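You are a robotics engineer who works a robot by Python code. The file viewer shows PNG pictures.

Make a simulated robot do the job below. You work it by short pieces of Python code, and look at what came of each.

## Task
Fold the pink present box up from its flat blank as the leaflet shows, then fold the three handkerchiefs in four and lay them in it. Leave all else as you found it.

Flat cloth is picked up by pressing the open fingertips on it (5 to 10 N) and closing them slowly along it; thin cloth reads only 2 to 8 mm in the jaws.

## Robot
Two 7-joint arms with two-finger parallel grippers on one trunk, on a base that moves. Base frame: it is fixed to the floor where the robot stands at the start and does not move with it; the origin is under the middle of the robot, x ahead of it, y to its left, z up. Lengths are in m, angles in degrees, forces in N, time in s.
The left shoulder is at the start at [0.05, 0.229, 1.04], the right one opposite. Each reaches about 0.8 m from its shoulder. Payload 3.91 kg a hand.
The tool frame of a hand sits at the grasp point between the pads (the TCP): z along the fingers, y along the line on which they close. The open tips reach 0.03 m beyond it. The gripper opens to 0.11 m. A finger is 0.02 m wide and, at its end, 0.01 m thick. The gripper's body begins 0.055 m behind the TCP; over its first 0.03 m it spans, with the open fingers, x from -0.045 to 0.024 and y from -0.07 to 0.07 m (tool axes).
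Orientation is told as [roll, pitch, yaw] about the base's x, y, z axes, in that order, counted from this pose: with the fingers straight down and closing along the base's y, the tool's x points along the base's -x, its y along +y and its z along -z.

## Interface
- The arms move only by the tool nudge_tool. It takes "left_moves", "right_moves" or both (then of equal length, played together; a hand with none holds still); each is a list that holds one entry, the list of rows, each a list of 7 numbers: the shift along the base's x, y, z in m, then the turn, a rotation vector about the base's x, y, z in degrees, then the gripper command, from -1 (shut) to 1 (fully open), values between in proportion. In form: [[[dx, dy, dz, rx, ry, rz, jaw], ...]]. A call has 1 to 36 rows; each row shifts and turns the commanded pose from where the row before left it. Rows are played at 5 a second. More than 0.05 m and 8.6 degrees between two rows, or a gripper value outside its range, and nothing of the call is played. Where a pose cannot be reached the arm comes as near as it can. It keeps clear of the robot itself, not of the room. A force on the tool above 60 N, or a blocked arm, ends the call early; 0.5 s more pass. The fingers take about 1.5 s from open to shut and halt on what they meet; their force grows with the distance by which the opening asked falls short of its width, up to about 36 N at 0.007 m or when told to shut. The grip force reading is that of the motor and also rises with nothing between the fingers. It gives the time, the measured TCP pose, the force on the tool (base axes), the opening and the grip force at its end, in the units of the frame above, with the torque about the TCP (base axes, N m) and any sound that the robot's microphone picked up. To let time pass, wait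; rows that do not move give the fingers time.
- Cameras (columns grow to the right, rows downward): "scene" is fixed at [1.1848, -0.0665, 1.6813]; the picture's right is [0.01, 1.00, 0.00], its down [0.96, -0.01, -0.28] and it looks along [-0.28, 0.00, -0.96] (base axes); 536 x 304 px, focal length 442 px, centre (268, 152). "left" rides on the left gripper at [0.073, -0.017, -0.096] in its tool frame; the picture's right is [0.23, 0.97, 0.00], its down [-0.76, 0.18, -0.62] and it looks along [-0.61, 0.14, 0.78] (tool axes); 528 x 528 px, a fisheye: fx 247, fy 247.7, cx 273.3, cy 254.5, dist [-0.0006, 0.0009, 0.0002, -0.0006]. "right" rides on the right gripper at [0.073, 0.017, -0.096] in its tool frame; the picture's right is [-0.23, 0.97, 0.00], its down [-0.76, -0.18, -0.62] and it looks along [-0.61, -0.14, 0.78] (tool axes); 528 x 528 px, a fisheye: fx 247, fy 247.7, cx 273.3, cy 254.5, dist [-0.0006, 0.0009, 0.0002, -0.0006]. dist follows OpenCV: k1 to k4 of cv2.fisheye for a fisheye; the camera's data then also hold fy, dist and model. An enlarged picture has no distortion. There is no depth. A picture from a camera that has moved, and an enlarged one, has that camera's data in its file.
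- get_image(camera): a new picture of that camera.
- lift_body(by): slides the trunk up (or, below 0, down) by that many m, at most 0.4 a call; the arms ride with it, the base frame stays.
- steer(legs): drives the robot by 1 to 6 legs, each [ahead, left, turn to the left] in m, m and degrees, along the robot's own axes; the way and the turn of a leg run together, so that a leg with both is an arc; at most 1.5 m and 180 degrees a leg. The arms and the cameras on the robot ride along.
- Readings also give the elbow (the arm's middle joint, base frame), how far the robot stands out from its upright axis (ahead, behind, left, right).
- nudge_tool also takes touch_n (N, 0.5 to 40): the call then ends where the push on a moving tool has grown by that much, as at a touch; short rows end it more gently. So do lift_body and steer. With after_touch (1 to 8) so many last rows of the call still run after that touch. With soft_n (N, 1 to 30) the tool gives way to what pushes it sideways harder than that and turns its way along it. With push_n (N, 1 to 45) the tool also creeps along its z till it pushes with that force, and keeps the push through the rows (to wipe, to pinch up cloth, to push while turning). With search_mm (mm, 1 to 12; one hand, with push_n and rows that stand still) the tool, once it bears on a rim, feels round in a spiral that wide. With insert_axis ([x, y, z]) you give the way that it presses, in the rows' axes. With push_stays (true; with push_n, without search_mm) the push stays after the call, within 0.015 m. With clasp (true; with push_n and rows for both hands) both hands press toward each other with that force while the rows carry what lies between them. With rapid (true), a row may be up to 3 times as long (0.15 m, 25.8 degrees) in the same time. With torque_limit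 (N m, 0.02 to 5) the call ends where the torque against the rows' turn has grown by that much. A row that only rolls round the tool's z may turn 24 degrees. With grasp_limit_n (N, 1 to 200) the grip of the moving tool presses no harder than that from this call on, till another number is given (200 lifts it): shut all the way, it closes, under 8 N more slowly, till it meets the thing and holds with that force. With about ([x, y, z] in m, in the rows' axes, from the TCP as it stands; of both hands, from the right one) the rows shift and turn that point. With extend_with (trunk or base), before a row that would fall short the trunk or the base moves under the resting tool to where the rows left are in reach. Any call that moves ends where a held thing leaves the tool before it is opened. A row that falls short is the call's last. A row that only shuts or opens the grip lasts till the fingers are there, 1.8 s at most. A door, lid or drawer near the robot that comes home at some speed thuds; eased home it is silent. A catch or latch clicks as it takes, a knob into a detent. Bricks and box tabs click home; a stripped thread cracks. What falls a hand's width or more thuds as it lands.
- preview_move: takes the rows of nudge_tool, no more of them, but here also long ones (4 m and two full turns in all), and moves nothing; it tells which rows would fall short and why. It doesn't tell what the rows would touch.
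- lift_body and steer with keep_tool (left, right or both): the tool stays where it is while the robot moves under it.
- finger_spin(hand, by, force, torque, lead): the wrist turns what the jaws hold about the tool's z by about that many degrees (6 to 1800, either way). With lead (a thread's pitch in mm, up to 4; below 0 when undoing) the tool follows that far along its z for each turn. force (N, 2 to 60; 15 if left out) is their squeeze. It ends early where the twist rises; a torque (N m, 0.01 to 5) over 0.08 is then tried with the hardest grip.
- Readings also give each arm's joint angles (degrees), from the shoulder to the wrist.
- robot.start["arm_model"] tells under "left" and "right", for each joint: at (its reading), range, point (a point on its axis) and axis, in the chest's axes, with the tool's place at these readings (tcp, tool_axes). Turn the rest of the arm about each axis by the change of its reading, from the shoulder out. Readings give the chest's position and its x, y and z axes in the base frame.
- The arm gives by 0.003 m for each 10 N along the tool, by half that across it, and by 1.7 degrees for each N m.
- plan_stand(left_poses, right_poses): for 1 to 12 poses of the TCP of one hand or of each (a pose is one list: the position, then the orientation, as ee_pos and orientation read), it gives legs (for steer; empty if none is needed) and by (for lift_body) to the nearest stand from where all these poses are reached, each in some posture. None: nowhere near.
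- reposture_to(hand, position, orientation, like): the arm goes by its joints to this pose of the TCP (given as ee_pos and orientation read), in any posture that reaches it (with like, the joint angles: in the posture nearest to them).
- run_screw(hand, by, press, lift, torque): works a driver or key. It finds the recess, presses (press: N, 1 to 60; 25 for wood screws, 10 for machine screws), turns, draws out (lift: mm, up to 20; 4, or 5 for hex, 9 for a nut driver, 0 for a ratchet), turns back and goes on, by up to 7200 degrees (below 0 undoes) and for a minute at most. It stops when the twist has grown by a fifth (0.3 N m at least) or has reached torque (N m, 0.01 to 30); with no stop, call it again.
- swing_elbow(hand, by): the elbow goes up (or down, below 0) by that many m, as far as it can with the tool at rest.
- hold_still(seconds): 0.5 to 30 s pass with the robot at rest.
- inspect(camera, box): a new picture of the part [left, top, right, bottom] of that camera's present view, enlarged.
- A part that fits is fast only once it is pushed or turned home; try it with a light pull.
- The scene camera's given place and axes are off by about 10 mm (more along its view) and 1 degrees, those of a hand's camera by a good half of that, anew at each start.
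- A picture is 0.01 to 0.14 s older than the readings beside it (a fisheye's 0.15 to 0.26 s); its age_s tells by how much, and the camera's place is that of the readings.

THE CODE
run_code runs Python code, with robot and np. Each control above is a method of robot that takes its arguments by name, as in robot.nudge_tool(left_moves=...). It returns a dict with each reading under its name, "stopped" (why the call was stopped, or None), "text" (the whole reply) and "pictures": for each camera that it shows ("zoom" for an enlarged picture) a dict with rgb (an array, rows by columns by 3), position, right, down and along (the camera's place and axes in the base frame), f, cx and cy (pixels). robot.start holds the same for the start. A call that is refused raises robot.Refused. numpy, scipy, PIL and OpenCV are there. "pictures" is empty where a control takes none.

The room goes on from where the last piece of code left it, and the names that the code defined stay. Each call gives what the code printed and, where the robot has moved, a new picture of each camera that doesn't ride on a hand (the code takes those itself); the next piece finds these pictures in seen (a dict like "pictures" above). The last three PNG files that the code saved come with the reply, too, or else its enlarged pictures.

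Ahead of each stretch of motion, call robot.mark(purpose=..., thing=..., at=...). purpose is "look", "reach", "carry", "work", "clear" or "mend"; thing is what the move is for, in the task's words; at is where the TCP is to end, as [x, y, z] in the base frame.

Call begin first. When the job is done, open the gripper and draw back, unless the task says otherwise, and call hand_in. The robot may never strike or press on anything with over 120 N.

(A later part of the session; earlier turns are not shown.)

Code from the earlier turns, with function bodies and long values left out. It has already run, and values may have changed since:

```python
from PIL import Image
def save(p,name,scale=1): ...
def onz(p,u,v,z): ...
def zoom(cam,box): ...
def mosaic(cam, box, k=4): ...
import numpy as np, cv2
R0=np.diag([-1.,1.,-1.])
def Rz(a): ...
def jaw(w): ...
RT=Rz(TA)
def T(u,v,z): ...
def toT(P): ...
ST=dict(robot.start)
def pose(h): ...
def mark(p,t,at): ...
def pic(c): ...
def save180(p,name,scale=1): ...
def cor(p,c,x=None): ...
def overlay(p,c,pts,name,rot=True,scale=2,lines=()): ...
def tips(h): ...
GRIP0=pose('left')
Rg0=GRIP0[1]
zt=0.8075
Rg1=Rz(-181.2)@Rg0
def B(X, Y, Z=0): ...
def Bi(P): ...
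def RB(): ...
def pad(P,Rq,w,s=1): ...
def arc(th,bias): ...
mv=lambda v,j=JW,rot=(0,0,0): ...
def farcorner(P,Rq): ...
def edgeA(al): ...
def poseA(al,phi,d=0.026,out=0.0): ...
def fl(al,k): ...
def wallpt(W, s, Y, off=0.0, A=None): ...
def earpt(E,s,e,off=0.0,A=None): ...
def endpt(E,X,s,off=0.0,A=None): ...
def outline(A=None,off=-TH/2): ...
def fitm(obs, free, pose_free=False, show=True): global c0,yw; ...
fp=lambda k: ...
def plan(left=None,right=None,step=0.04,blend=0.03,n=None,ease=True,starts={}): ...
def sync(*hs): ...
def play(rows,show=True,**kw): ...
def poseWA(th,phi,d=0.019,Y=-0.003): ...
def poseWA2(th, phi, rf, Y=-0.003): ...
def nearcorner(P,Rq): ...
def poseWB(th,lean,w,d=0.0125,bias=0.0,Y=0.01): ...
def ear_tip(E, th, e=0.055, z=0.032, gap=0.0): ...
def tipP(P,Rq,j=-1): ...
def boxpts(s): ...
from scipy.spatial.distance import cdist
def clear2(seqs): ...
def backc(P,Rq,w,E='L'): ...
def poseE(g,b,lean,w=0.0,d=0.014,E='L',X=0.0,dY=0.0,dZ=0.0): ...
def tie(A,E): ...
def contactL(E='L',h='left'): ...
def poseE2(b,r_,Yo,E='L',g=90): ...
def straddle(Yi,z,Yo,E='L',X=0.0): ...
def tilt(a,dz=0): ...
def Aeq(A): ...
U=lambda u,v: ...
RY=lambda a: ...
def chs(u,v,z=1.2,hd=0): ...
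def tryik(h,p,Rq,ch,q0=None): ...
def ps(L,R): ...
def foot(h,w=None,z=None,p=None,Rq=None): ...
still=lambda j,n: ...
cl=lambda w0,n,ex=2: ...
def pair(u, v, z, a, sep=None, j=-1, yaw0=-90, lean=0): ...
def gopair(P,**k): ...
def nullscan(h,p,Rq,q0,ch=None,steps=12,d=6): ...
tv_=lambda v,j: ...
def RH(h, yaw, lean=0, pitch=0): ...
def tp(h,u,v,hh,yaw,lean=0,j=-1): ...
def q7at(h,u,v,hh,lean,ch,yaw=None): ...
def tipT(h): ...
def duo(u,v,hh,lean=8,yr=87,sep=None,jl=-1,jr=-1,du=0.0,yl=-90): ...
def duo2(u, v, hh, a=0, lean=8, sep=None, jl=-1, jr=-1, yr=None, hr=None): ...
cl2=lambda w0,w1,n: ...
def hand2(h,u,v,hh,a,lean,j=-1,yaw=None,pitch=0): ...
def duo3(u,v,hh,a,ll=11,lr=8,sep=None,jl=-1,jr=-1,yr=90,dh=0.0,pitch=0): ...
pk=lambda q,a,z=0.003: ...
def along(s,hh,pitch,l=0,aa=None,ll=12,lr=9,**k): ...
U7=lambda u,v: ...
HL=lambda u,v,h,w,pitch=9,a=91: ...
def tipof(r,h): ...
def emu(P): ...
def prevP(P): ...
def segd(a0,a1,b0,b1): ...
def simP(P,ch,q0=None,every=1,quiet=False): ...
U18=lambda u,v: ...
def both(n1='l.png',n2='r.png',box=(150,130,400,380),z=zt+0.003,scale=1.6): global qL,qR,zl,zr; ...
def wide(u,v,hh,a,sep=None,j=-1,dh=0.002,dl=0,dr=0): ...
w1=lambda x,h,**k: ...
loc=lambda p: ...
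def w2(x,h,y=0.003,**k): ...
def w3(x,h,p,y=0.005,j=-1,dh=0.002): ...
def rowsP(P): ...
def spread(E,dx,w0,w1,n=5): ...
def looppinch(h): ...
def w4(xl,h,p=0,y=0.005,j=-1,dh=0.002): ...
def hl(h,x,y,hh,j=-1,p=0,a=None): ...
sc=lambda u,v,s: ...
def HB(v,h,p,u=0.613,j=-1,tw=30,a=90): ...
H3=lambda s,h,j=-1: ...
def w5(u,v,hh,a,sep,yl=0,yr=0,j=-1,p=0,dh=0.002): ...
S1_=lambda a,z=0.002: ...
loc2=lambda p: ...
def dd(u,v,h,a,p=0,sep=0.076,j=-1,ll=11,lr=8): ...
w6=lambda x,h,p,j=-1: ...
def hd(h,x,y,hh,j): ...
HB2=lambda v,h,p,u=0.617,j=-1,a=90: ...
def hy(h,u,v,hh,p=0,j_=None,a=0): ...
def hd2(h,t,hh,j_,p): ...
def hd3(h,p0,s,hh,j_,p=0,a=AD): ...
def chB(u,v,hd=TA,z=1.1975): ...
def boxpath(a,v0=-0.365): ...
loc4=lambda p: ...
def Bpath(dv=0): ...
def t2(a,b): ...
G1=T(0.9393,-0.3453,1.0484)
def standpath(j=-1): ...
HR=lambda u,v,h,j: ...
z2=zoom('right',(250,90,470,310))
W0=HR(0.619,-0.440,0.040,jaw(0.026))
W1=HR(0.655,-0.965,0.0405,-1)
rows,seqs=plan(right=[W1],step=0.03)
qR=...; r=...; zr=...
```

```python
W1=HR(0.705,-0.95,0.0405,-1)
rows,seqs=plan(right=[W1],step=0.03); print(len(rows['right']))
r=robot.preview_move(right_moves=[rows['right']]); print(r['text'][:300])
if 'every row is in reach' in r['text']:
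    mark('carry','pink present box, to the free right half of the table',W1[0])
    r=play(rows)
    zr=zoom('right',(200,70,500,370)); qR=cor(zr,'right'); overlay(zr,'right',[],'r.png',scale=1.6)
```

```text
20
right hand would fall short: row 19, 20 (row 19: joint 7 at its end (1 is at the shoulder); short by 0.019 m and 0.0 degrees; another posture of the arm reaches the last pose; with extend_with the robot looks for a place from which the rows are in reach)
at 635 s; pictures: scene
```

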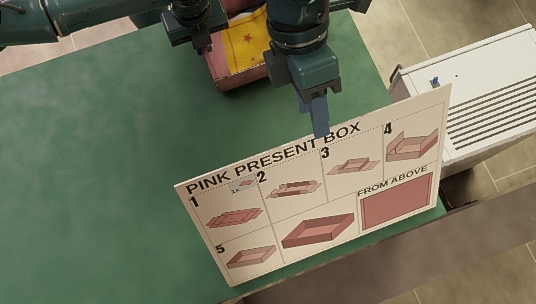

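```python
for u,v,a in [(0.63,-0.95,-90),(0.64,-0.95,-94),(0.645,-0.96,-97),(0.66,-0.935,-90),(0.64,-0.94,-90)]:
    W1=hand2('right',u,v,0.0405,a,0,-1); rows,seqs=plan(right=[W1],step=0.03)
    r=robot.preview_move(right_moves=[rows['right']]); print(u,v,a,r['text'][:140])
```

```text
0.63 -0.95 -90 right hand would fall short: row 19, 20 (row 19: joint 7 at its end (1 is at the shoulder); short by 0.006 m and 0.0 degrees; another postur
0.64 -0.95 -94 every row is in reach
0.645 -0.96 -97 every row is in reach
0.66 -0.935 -90 every row is in reach
0.64 -0.94 -90 right hand would fall short: row 19 (row 19: joint 7 at its end (1 is at the shoulder); short by 0.007 m and 0.0 degrees; another posture of
at 635 s; pictures: scene
```

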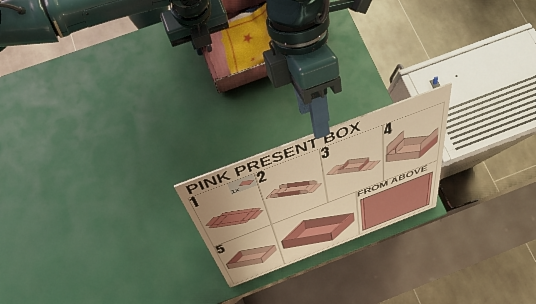

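```python
W1=hand2('right',0.645,-0.958,0.0405,-97,0,-1)
rows,seqs=plan(right=[W1],step=0.03); print(len(rows['right']))
r=robot.preview_move(right_moves=[rows['right']]); print(r['text'][:300])
if 'every row is in reach' in r['text']:
    mark('carry','pink present box, to the free right half of the table',W1[0])
    r=play(rows)
    zr=zoom('right',(200,70,500,370)); qR=cor(zr,'right'); overlay(zr,'right',[],'r.png',scale=1.6)
```

```text
20
every row is in reach
t 639.6 stopped: None
  left T [ 0.9024 -0.3451  1.1138] ori [29.8, 0.0, -69.4] F [-0.1  0.  -0.6] M [-0.01 -0.03  0.01] w 0.0437 g 0.0 q [101  18 -92  76  74 -78 -30]
  right T [ 0.6443 -0.958   0.8726] ori [0.3, 0.1, 13.5] F [0.2 0.2 0.1] M [-0.    0.08 -0.01] w 0.009 g 12.3 q [  76   86 -100   88  -90   66 -172]
  cmd-meas mm {'left': [-0.2, -0.3, -0.2], 'right': [0.7, 0.0, 0.4]}
at 640 s; pictures: scene, r.png
```

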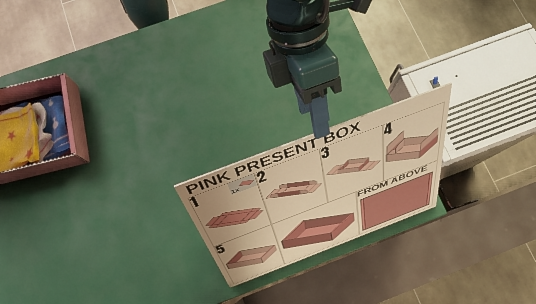

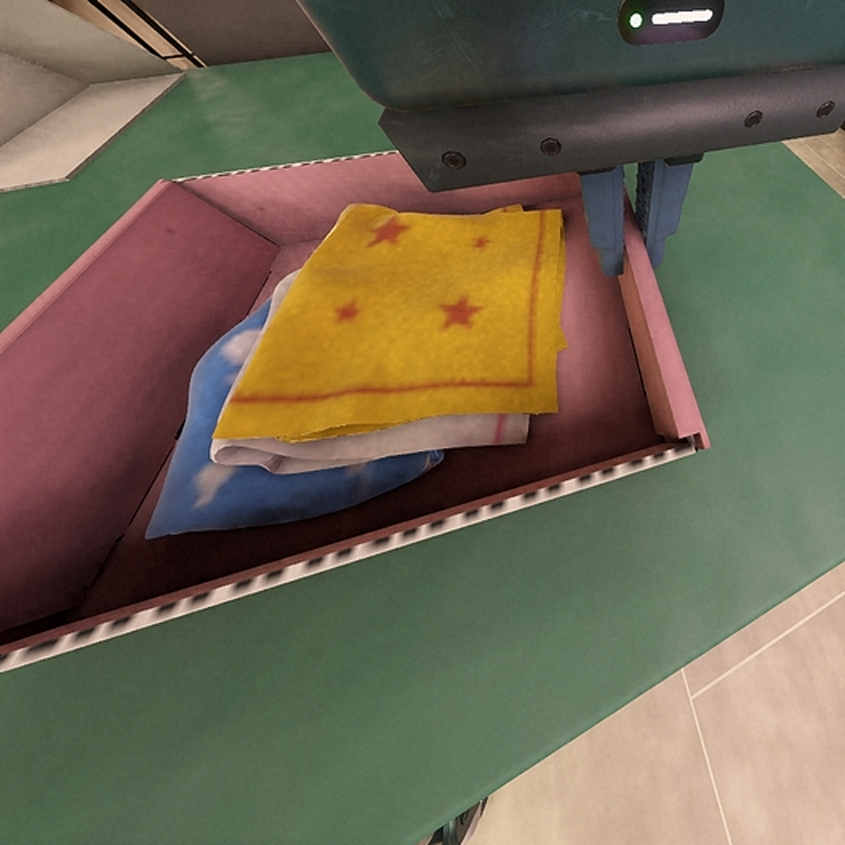

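```python
zl=zoom('left',(120,70,420,370)); qL=cor(zl,'left')
e0=G1-0.028*Rg1[:,2]
overlay(zl,'left',[e0],'l.png',scale=1.6,lines=[(e0-0.2*Rg1[:,0],e0+0.06*Rg1[:,0])])
qS=mosaic('scene',[160,70,470,300],3); q_=cor(qS,'scene') if True else qS
for nm,a in (('top right corner',((175-160)*3,(185-70)*3)),('top left',((452-160)*3,(83-70)*3))): print(nm,toT(onz(q_,*a,1.072)).round(3))
save(qS,'s.png')
```

```text
top right corner [ 0.924 -0.548  1.072]
top left [ 0.924 -0.131  1.072]
at 640 s; pictures: l.png, s.png
```

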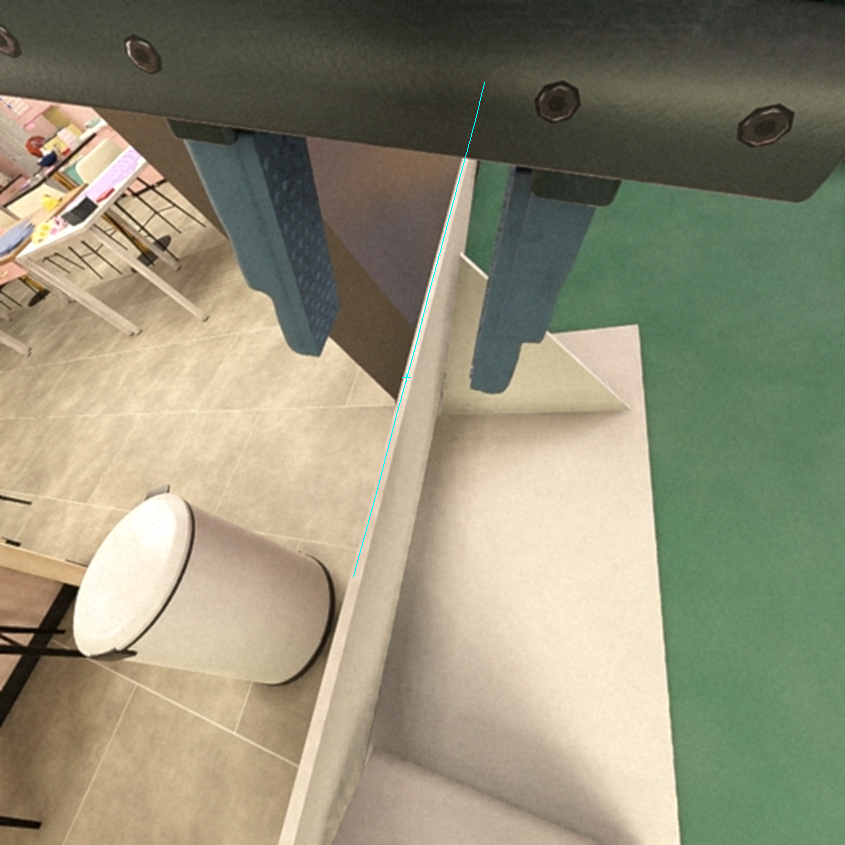

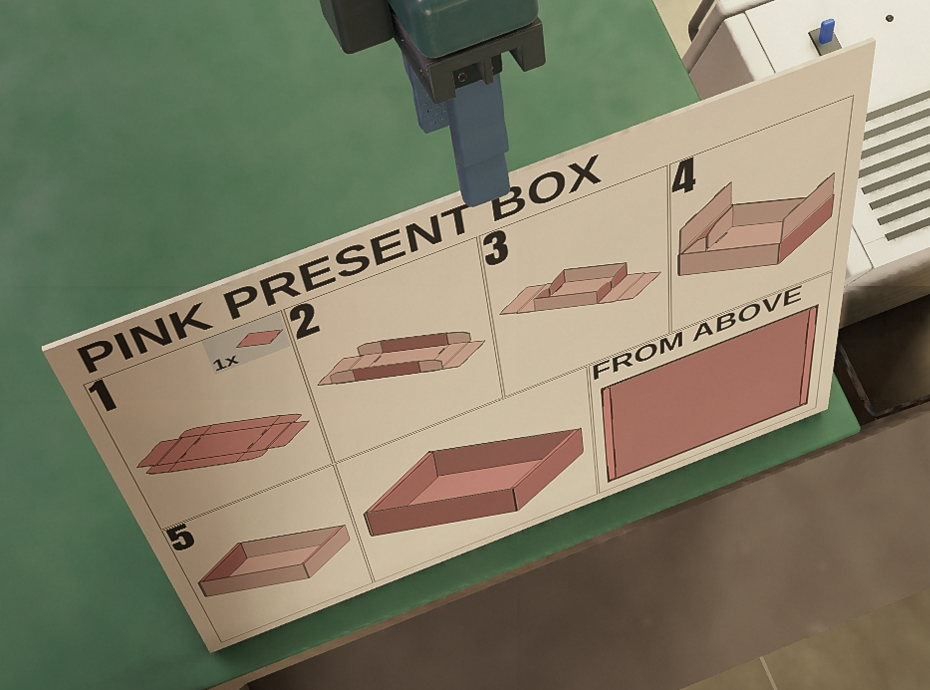

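```python
Rrest=hand2('right',0.53,-0.93,0.21,-115,0,jaw(0.06))
mark('clear','pink present box',Rrest[0])
r=play({'right':[[0,0,0,0,0,0,float(jaw(0.028))]]},False); print(ST['right_width'])
RWp=[hand2('right',0.645,-0.958,0.11,-98,0,jaw(0.03)),Rrest]
rows,seqs=plan(left=[(G1,Rg1,jaw(0.035))],right=RWp,step=0.03); print(len(rows['left']))
r=robot.preview_move(left_moves=[rows['left']],right_moves=[rows['right']]); print(r['text'][:300])
if 'every row is in reach' in r['text']:
    mark('reach','leaflet stand (to put it back); right hand draws back from the box',G1)
    r=play(rows)
    r=play({'left':[[0,0,0,0,0,0,-1.0]]},grasp_limit_n=20)
    zl=zoom('left',(120,70,420,370)); qL=cor(zl,'left'); overlay(zl,'left',[],'l.png',scale=1.6)
    zr=zoom('right',(200,30,500,330)); qR=cor(zr,'right'); overlay(zr,'right',[],'r.png',scale=1.6)
```

```text
0.0281
10
every row is in reach
t 642.7 stopped: None
  left T [ 0.9393 -0.3448  1.0474] ori [29.6, 0.1, -69.4] F [-0.1  0.  -0.6] M [ 0.   -0.04  0.02] w 0.0347 g 0.1 q [ 95  14 -96  66  72 -70 -34]
  right T [ 0.5283 -0.9301  1.0426] ori [0.1, -0.1, -4.5] F [-0.   0.5 -0.2] M [-0.05 -0.   -0.01] w 0.0584 g 0.1 q [  95  113  -87  117  -88   98 -151]
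  cmd-meas mm {'left': [-0.0, -0.5, 1.0], 'right': [1.7, 0.1, -0.1]}
t 645.2 stopped: None
  left T [ 0.9392 -0.3456  1.0484] ori [29.8, 0.0, -69.2] F [-0.2  0.7 -0.5] M [-0.08 -0.24  0.08] w 0.003 g 21.3 q [ 95  14 -96  66  71 -70 -33]
  right T [ 0.5288 -0.9301  1.0423] ori [0.1, 0.0, -4.4] F [ 0.4  0.5 -0.3] M [-0.06  0.05 -0.01] w 0.0584 g 0.0 q [  95  113  -87  117  -88   98 -151]
  cmd-meas mm {'left': [0.1, 0.3, 0.0], 'right': [1.2, 0.1, 0.2]}
at 645 s; pictures: scene, l.png, r.png
```

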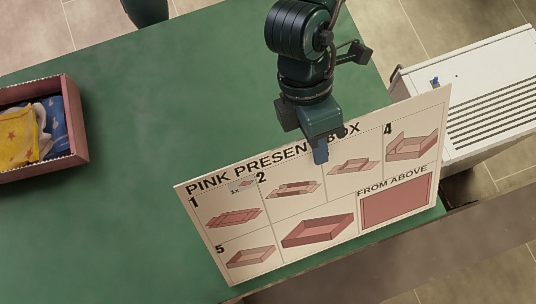

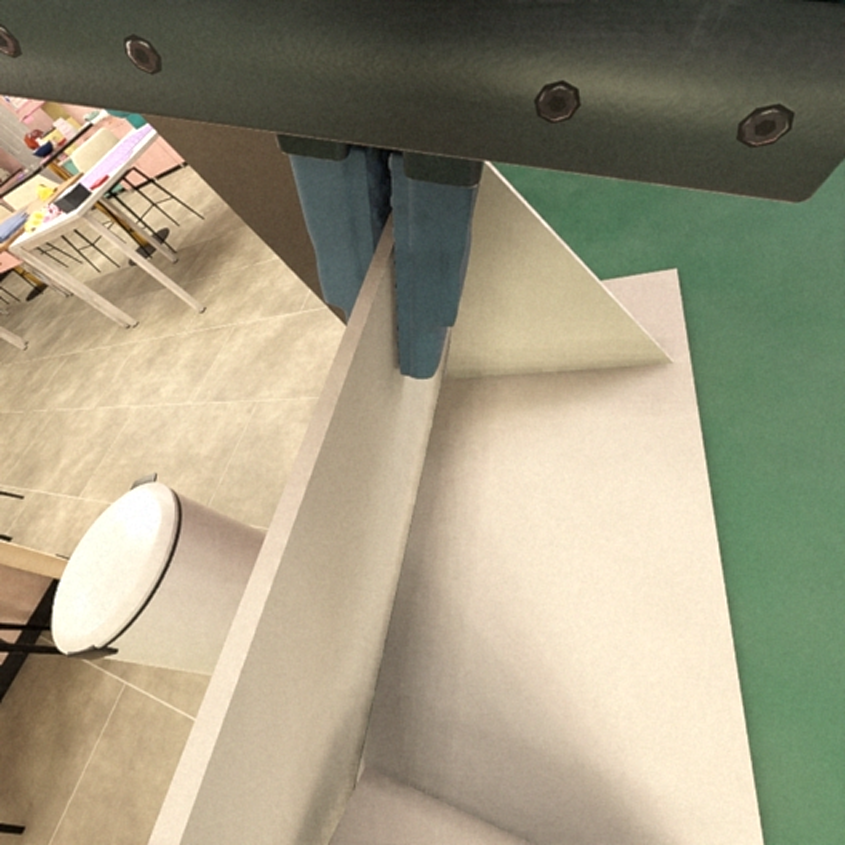

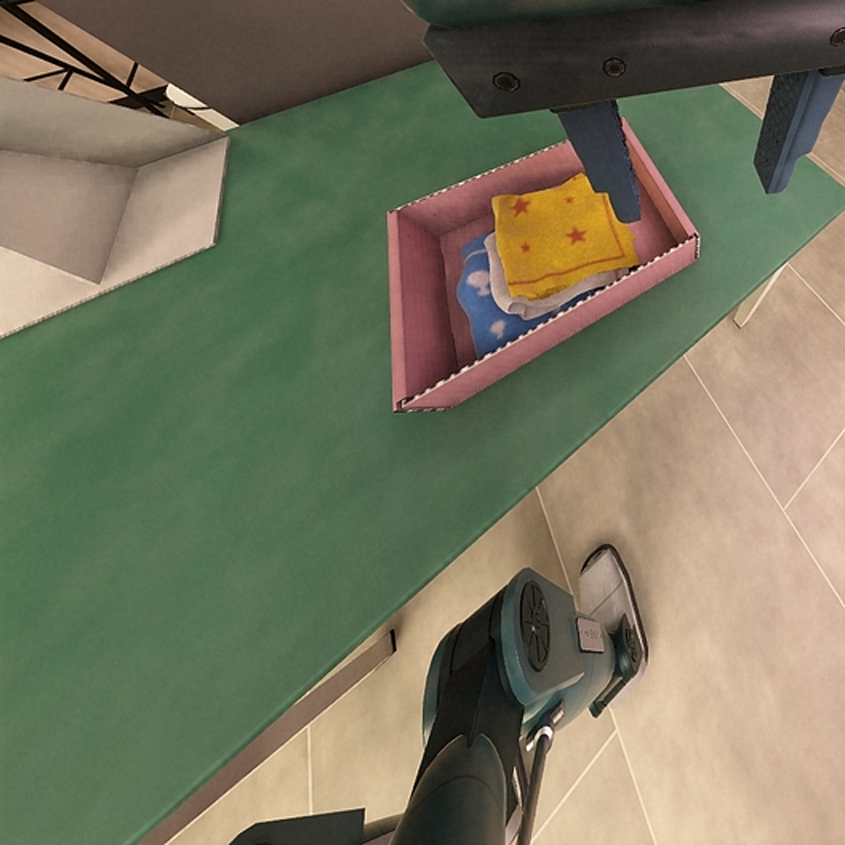

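```python
cs=np.array([[-0.145,s*0.212,-0.24] for s in(-1,1)]+[[0.05,s*0.212,-0.24] for s in(-1,1)]+[[0.004,s*0.212,0.025] for s in(-1,1)])
cs_tool=(Rg0.T@(RT@cs.T)).T
def corners(seq): return np.array([[toT(s[0]+s[1]@c) for c in cs_tool] for s in seq])
def sp(via,zc=1.10,j=-1):
    W=[(T(0.925,-0.34,zc-0.005),Rg1,j)]+[(T(u,v,zc),Rz(a)@Rg1,j) for u,v,a in via]+[(T(0.6834,-0.4586,zc-0.02),Rg0,j)]
    return W
for via in ([(0.83,-0.20,35),(0.76,-0.08,90),(0.70,-0.22,135)],[(0.82,-0.25,35),(0.76,-0.17,90),(0.70,-0.28,135)],[(0.80,-0.30,35),(0.75,-0.26,90),(0.70,-0.34,135)],[(0.83,-0.18,35),(0.74,-0.04,90),(0.68,-0.20,135)]):
    rows,seqs=plan(left=sp(via),step=0.035); C=corners(seqs['left'])
    n=len(rows['left']); r=robot.preview_move(left_moves=[rows['left'][:36]])
    print(via,n,C.min((0,1)).round(3),C.max((0,1)).round(3),r['text'][:330])
```

```text
[(0.83, -0.2, 35), (0.76, -0.08, 90), (0.7, -0.22, 135)] 34 [ 0.448 -0.671  0.808] [1.089 0.089 1.125] every row is in reach
[(0.82, -0.25, 35), (0.76, -0.17, 90), (0.7, -0.28, 135)] 34 [ 0.448 -0.671  0.808] [1.089 0.021 1.125] every row is in reach
[(0.8, -0.3, 35), (0.75, -0.26, 90), (0.7, -0.34, 135)] 34 [ 0.447 -0.671  0.808] [ 1.089 -0.039  1.125] every row is in reach
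[(0.83, -0.18, 35), (0.74, -0.04, 90), (0.68, -0.2, 135)] 34 [ 0.428 -0.671  0.808] [1.089 0.121 1.125] every row is in reach
at 645 s; pictures: scene
```

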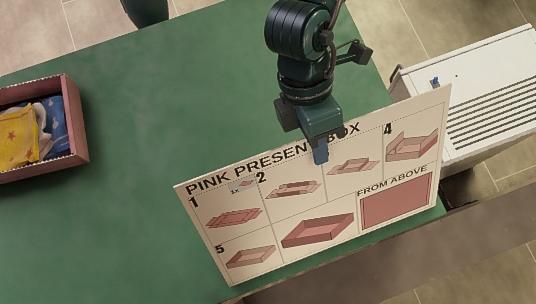

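```python
for via in ([(0.82,-0.33,30),(0.785,-0.32,90),(0.765,-0.38,140)],[(0.82,-0.30,30),(0.785,-0.26,90),(0.765,-0.34,140)],[(0.82,-0.27,30),(0.785,-0.20,90),(0.765,-0.30,140)]):
    rows,seqs=plan(left=sp(via),step=0.035); C=corners(seqs['left'])
    n=len(rows['left']); r=robot.preview_move(left_moves=[rows['left'][:36]])
    print(via,n,C.min((0,1)).round(3),C.max((0,1)).round(3),r['text'][:330])
    print([round(float(c[:,2].min()-zt),3) for c in C[:6]])
```

```text
[(0.82, -0.33, 30), (0.785, -0.32, 90), (0.765, -0.38, 140)] 34 [ 0.511 -0.671  0.808] [ 1.089 -0.072  1.125] every row is in reach
[0.001, 0.012, 0.036, 0.048, 0.049, 0.05]
[(0.82, -0.3, 30), (0.785, -0.26, 90), (0.765, -0.34, 140)] 34 [ 0.511 -0.671  0.808] [ 1.089 -0.037  1.125] every row is in reach
[0.001, 0.012, 0.036, 0.048, 0.049, 0.05]
[(0.82, -0.27, 30), (0.785, -0.2, 90), (0.765, -0.3, 140)] 34 [ 0.511 -0.671  0.808] [1.089 0.002 1.125] every row is in reach
[0.001, 0.012, 0.036, 0.048, 0.049, 0.05]
at 645 s; pictures: scene
```

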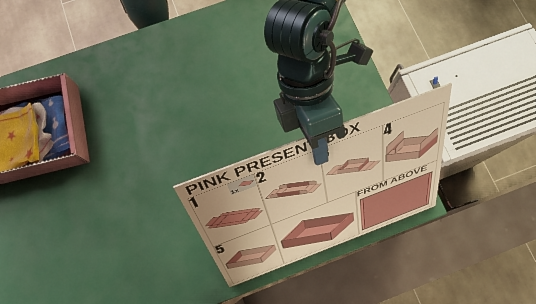

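```python
via=[(0.82,-0.31,30),(0.785,-0.28,90),(0.765,-0.35,140)]
W=sp(via); W[-1]=(T(0.6834,-0.4586,1.072),Rg0,-1)
rows,seqs=plan(left=W,step=0.035); C=corners(seqs['left']); print(len(rows['left']),C.min((0,1)).round(3),C.max((0,1)).round(3),[round(float(c[:,2].min()-zt),3) for c in C[-6:]])
r=robot.preview_move(left_moves=[rows['left'][:36]]); print(r['text'][:200])
if 'every row is in reach' in r['text']:
    mark('carry','leaflet stand, back to its place',W[-1][0])
    r=play(rows)
    zl=zoom('left',(120,70,420,370)); qL=cor(zl,'left'); overlay(zl,'left',[],'l.png',scale=1.6)
    save180(pic('right'),'r.png',1.6) if False else None
    zr=zoom('right',(280,60,528,380)); qR=cor(zr,'right'); overlay(zr,'right',[],'r.png',scale=1.6)
```

```text
34 [ 0.511 -0.671  0.808] [ 1.089 -0.049  1.125] [0.041, 0.037, 0.033, 0.029, 0.026, 0.024]
every row is in reach
t 652.4 stopped: None
  left T [ 0.6837 -0.4589  1.0721] ori [29.4, -0.2, 111.3] F [ 1.5 -0.6 -2.5] M [ 0.06  0.04 -0.05] w 0.003 g 21.3 q [ 110    0 -113   70  144  -90  152]
  right T [ 0.5292 -0.9297  1.0421] ori [0.1, 0.0, -4.4] F [-0.2  0.7  0.1] M [-0.09 -0.02 -0.01] w 0.0584 g 0.0 q [  95  113  -87  117  -88   98 -151]
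  cmd-meas mm {'left': [-0.3, 0.3, -0.1], 'right': [0.8, -0.3, 0.4]}
at 652 s; pictures: scene, l.png, r.png
```

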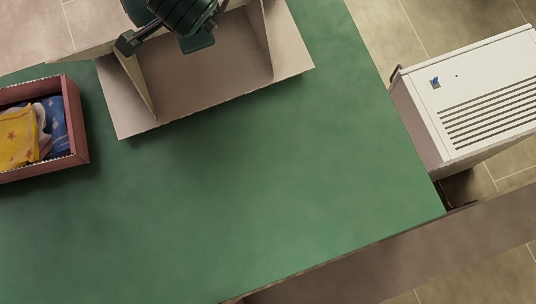

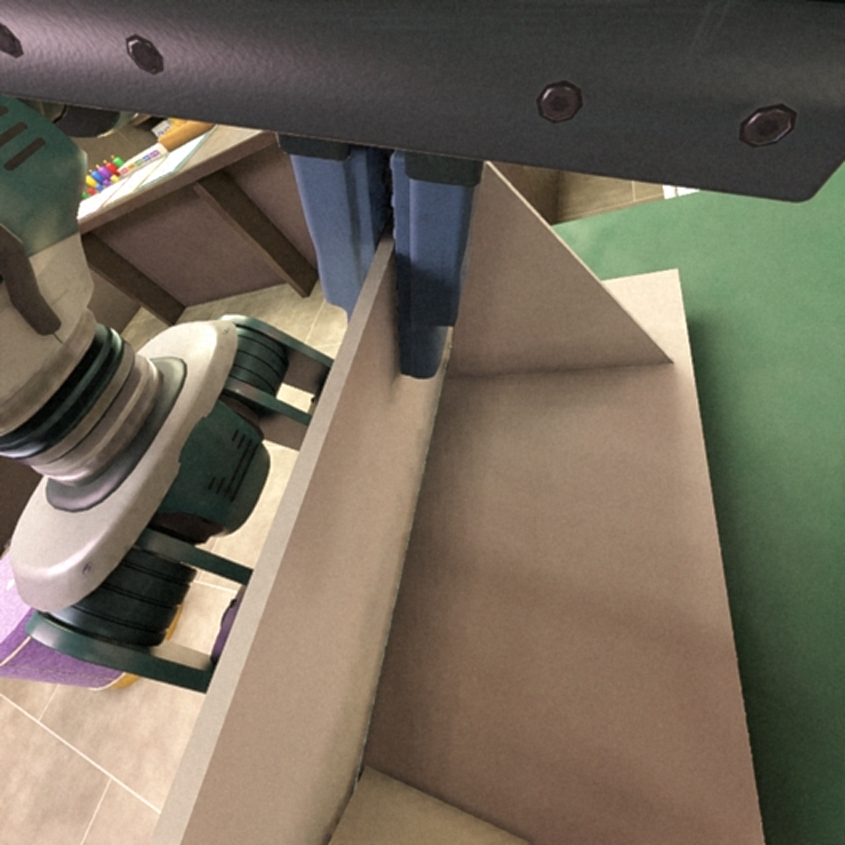

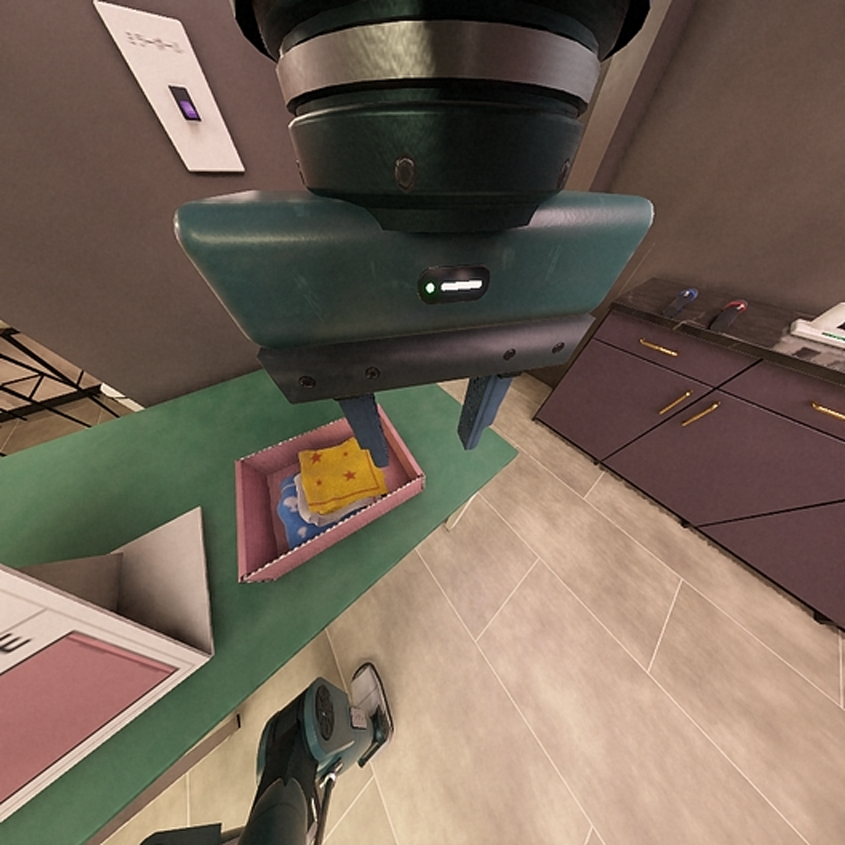

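```python
s0=robot.start['pictures']['scene']; s1=robot.get_image(camera='scene')['pictures']['scene']
im=np.vstack([np.asarray(s0['rgb']),np.asarray(s1['rgb'])]); Image.fromarray(im).resize((1072,1216),Image.LANCZOS).save('cmp.png')
```

```text
at 652 s; pictures: cmp.png
```

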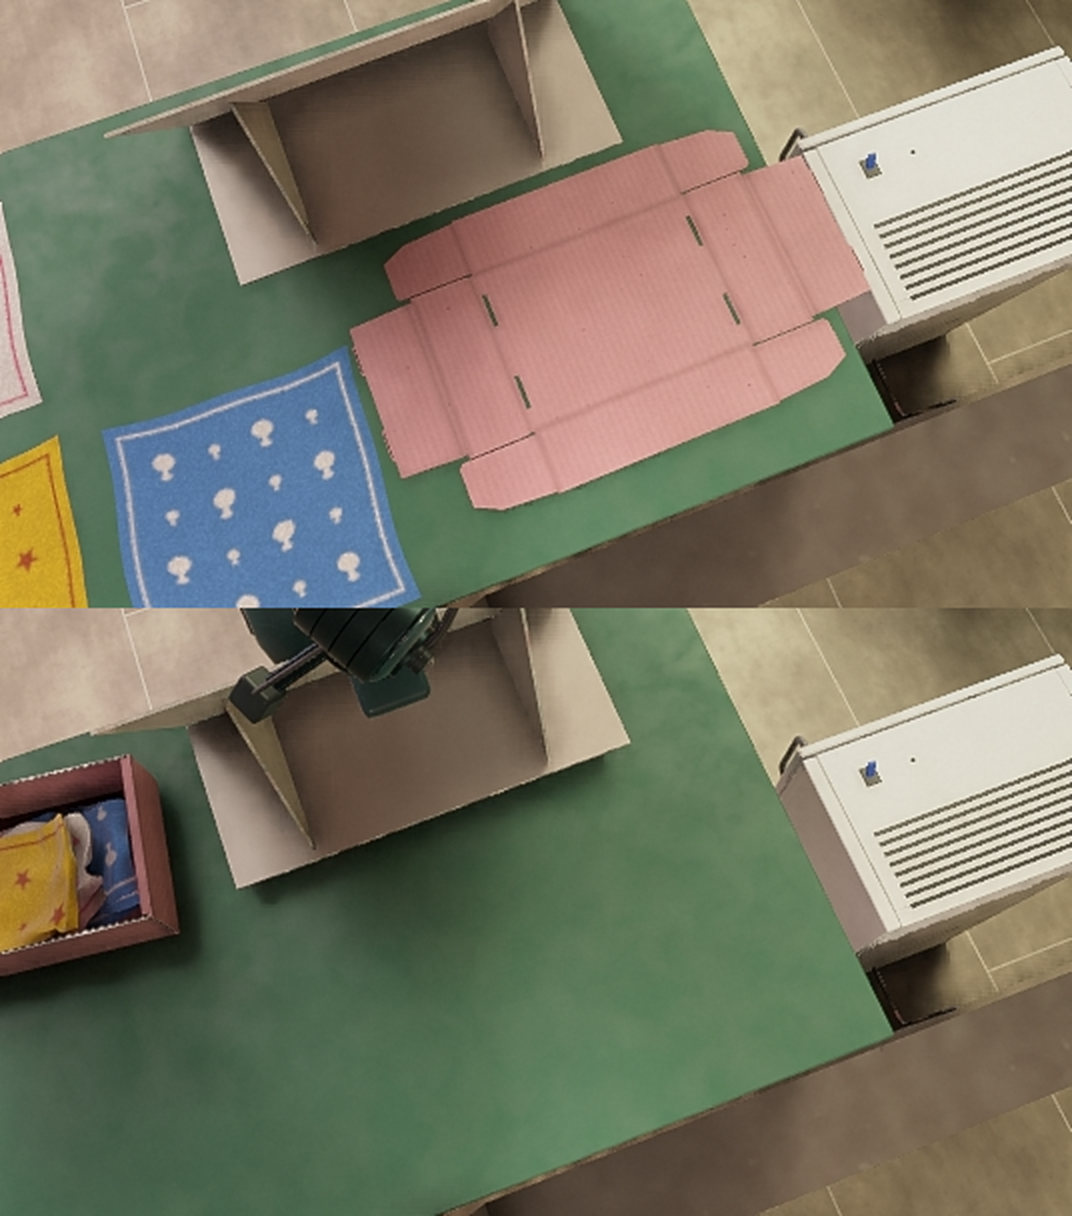

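```python
mark('carry','leaflet stand, set down in its place',GRIP0[0])
rows={'left':[tv_((0,0,dz),-1) for dz in (-0.005,-0.005,-0.005,-0.004,-0.003,-0.002,-0.0015)]}
r=play(rows,touch_n=3.5); print(r['text'][:300])
```

```text
t 654.0 stopped: None
  left T [ 0.6842 -0.4589  1.0467] ori [29.6, 0.3, 111.6] F [ 1.4 -0.5 -2.1] M [-0.07  0.12 -0.05] w 0.003 g 21.3 q [ 107    0 -114   71  142  -88  151]
  right T [ 0.5291 -0.9296  1.0422] ori [0.1, 0.0, -4.4] F [0.2 0.7 0. ] M [-0.09  0.03 -0.02] w 0.0584 g 0.0 q [  95  113  -87  117  -88   98 -151]
  cmd-meas mm {'left': [-0.8, 0.3, -0.2], 'right': [0.9, -0.4, 0.3]}
time_s: 654.0
left_ee_pos: [0.8009, -0.193, 1.0467]
left_orientation: [29.6, 0.3, 111.6]
left_wrist_force: [1.5, 0.0, -2.1]
left_moment: [-0.11, 0.09, -0.05]
left_width: 0.003
left_grip_force: 21.3
left_joint angles: [107.4, -0.3, -113.9, 71.0, 142.1, -87.6, 151.2]
left_elbow: [0.6661, 0.032, 1.2842
at 654 s; pictures: scene
```

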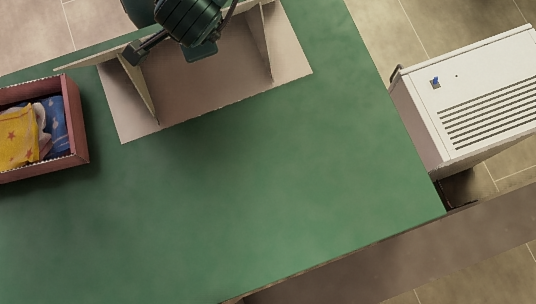

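```python
rows={'left':[tv_((0,0,dz),-1) for dz in (-0.001,-0.001)]}
r=play(rows,touch_n=2.5)
```

```text
t 655.1 stopped: stopped in row 2 (left hand): the force on the tool changed by as much as was asked; the commanded pose now lies on the row's line, as far along as the tool got
  left T [ 0.6845 -0.4591  1.0467] ori [29.6, 0.3, 111.6] F [ 1.3 -0.4 -2. ] M [-0.12  0.15 -0.05] w 0.003 g 21.2 q [ 107    0 -114   71  142  -88  151]
  right T [ 0.5291 -0.9297  1.0422] ori [0.1, 0.0, -4.4] F [-0.1  0.4  0. ] M [-0.06 -0.01 -0.02] w 0.0584 g 0.0 q [  95  113  -87  117  -88   98 -151]
  cmd-meas mm {'left': [0.0, 0.0, 0.0], 'right': [0.0, 0.0, 0.0]}
at 655 s; pictures: scene
```

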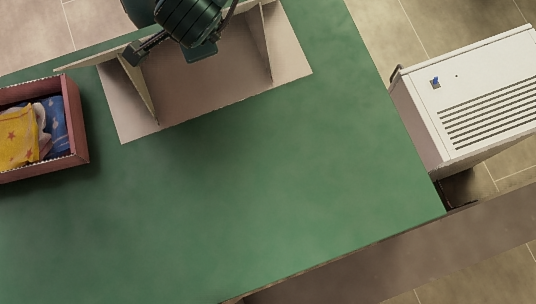

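```python
p0,Rq=pose('left')
Lrest=hand2('left',0.56,-0.09,0.29,90,0,jaw(0.06))
LW=[(p0-0.085*Rq[:,2],Rq,jaw(0.042)),(T(0.73,-0.36,1.15),Rz(-15)@Rq,jaw(0.05)),(T(0.68,-0.17,1.15),Rz(45)@RT@R0,jaw(0.06)),Lrest]
rows,seqs=plan(left=LW,step=0.035,blend=0.02); print(len(rows['left']))
edge=np.array([T(0.687,v,1.072) for v in np.linspace(-0.248,-0.668,85)])
print([round(float(cdist(boxpts(s),edge).min()),3) for s in seqs['left']])
print([toT(s[0]+0.03*s[1][:,2]).round(3).tolist() for s in seqs['left'][:10]])
r=robot.preview_move(left_moves=[rows['left']]); print(r['text'][:300])
```

```text
22
[0.012, 0.015, 0.01, 0.025, 0.045, 0.055, 0.064, 0.064, 0.061, 0.058, 0.056, 0.054, 0.055, 0.063, 0.069, 0.075, 0.085, 0.099, 0.112, 0.129, 0.147, 0.161, 0.168]
[[0.67, -0.46, 1.021], [0.676, -0.459, 1.031], [0.688, -0.459, 1.054], [0.705, -0.458, 1.084], [0.712, -0.437, 1.101], [0.714, -0.402, 1.111], [0.715, -0.368, 1.121], [0.712, -0.339, 1.123], [0.707, -0.313, 1.122], [0.702, -0.286, 1.122]]
every row is in reach
at 655 s; pictures: scene
```

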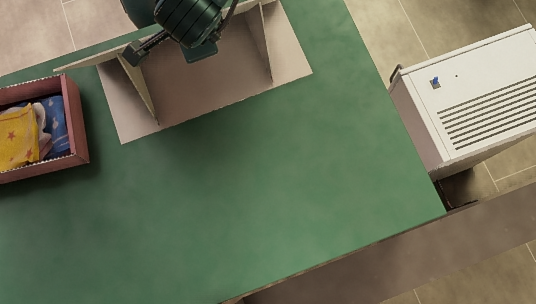

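```python
mark('clear','leaflet stand',Lrest[0])
r=play({'left':[[0,0,0,0,0,0,float(jaw(0.04))]]},False); print(ST['left_width'],ST['left_wrist_force'])
rows,seqs=plan(left=LW,step=0.035,blend=0.02)
r=play(rows)
s1=robot.get_image(camera='scene')['pictures']['scene']
im=np.vstack([np.asarray(s0['rgb']),np.asarray(s1['rgb'])]); Image.fromarray(im).resize((1072,1216),Image.LANCZOS).save('cmp.png')
zr=zoom('right',(270,130,430,290)); qR=cor(zr,'right'); overlay(zr,'right',[],'r.png',scale=1.6)
qB=mosaic('scene',[0,60,110,200],6); save(qB,'b.png')
```

```text
0.0398 [1.4, -0.1, 0.0]
t 660.6 stopped: None
  left T [ 0.5591 -0.0898  1.1224] ori [0.2, -0.2, 20.2] F [ 0.7 -0.4 -0.3] M [0.05 0.12 0.01] w 0.0593 g 0.0 q [ 129   86 -102  136  111 -106   53]
  right T [ 0.5291 -0.9297  1.0422] ori [0.1, 0.0, -4.4] F [ 0.4  0.7 -0.1] M [-0.09  0.05 -0.01] w 0.0584 g 0.0 q [  95  113  -87  117  -88   98 -151]
  cmd-meas mm {'left': [0.9, -0.2, 0.1], 'right': [0.0, 0.0, 0.0]}
at 661 s; pictures: scene, cmp.png, r.png, b.png
```

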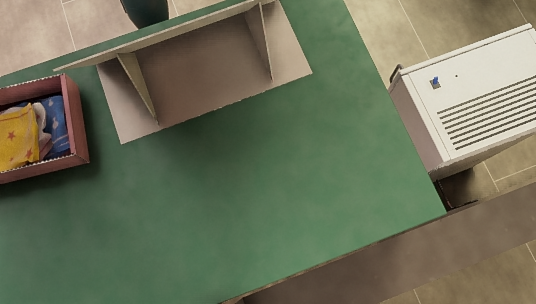

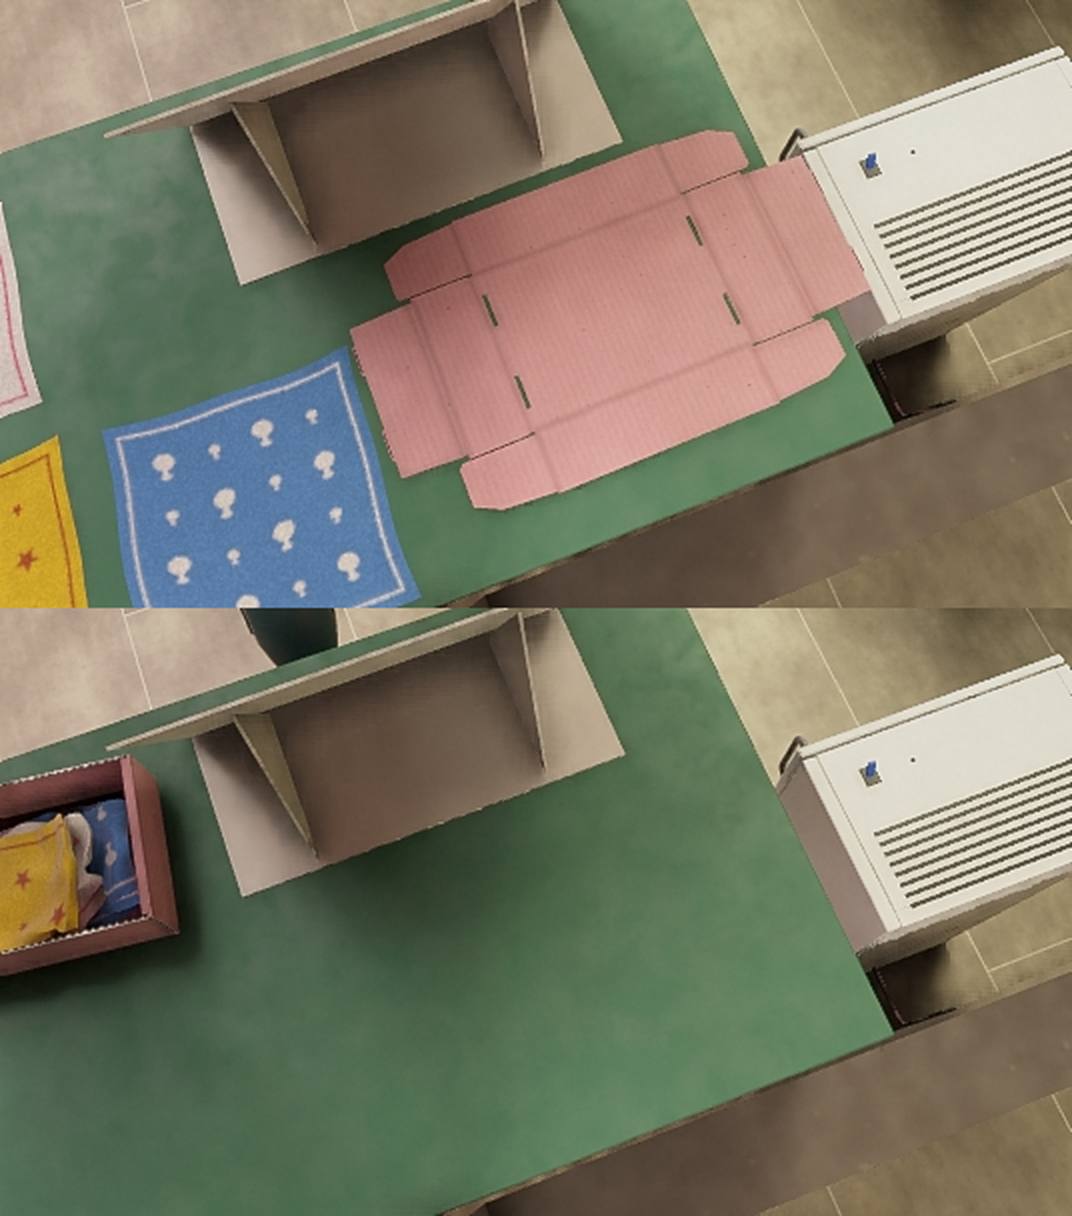

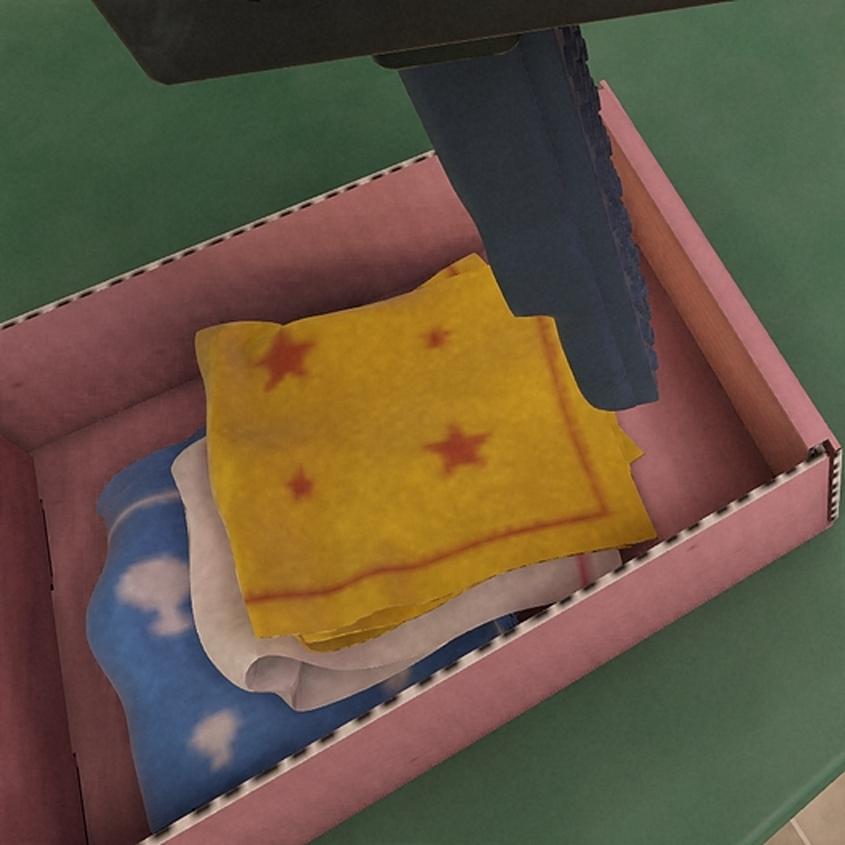

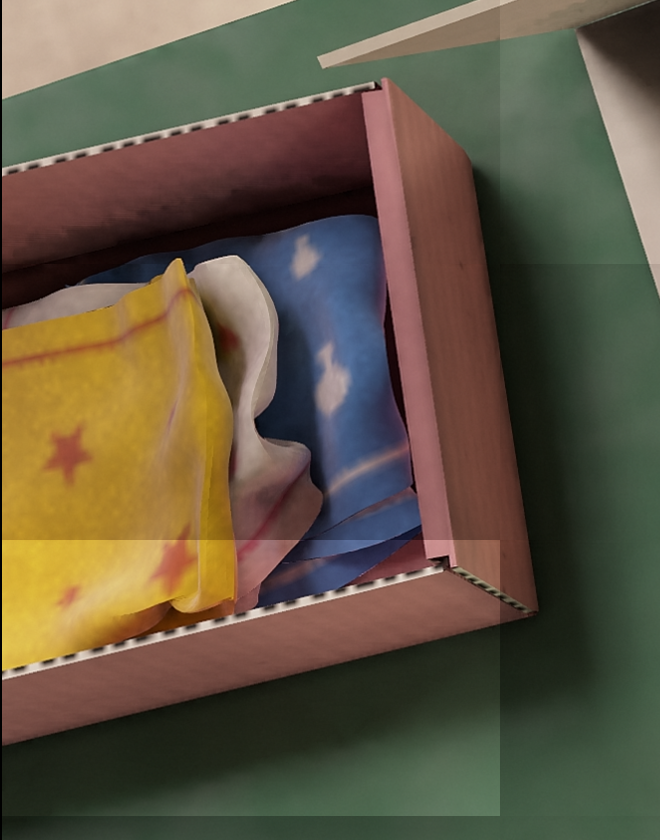

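Request:
hand_in()

```text
Handed in.
```

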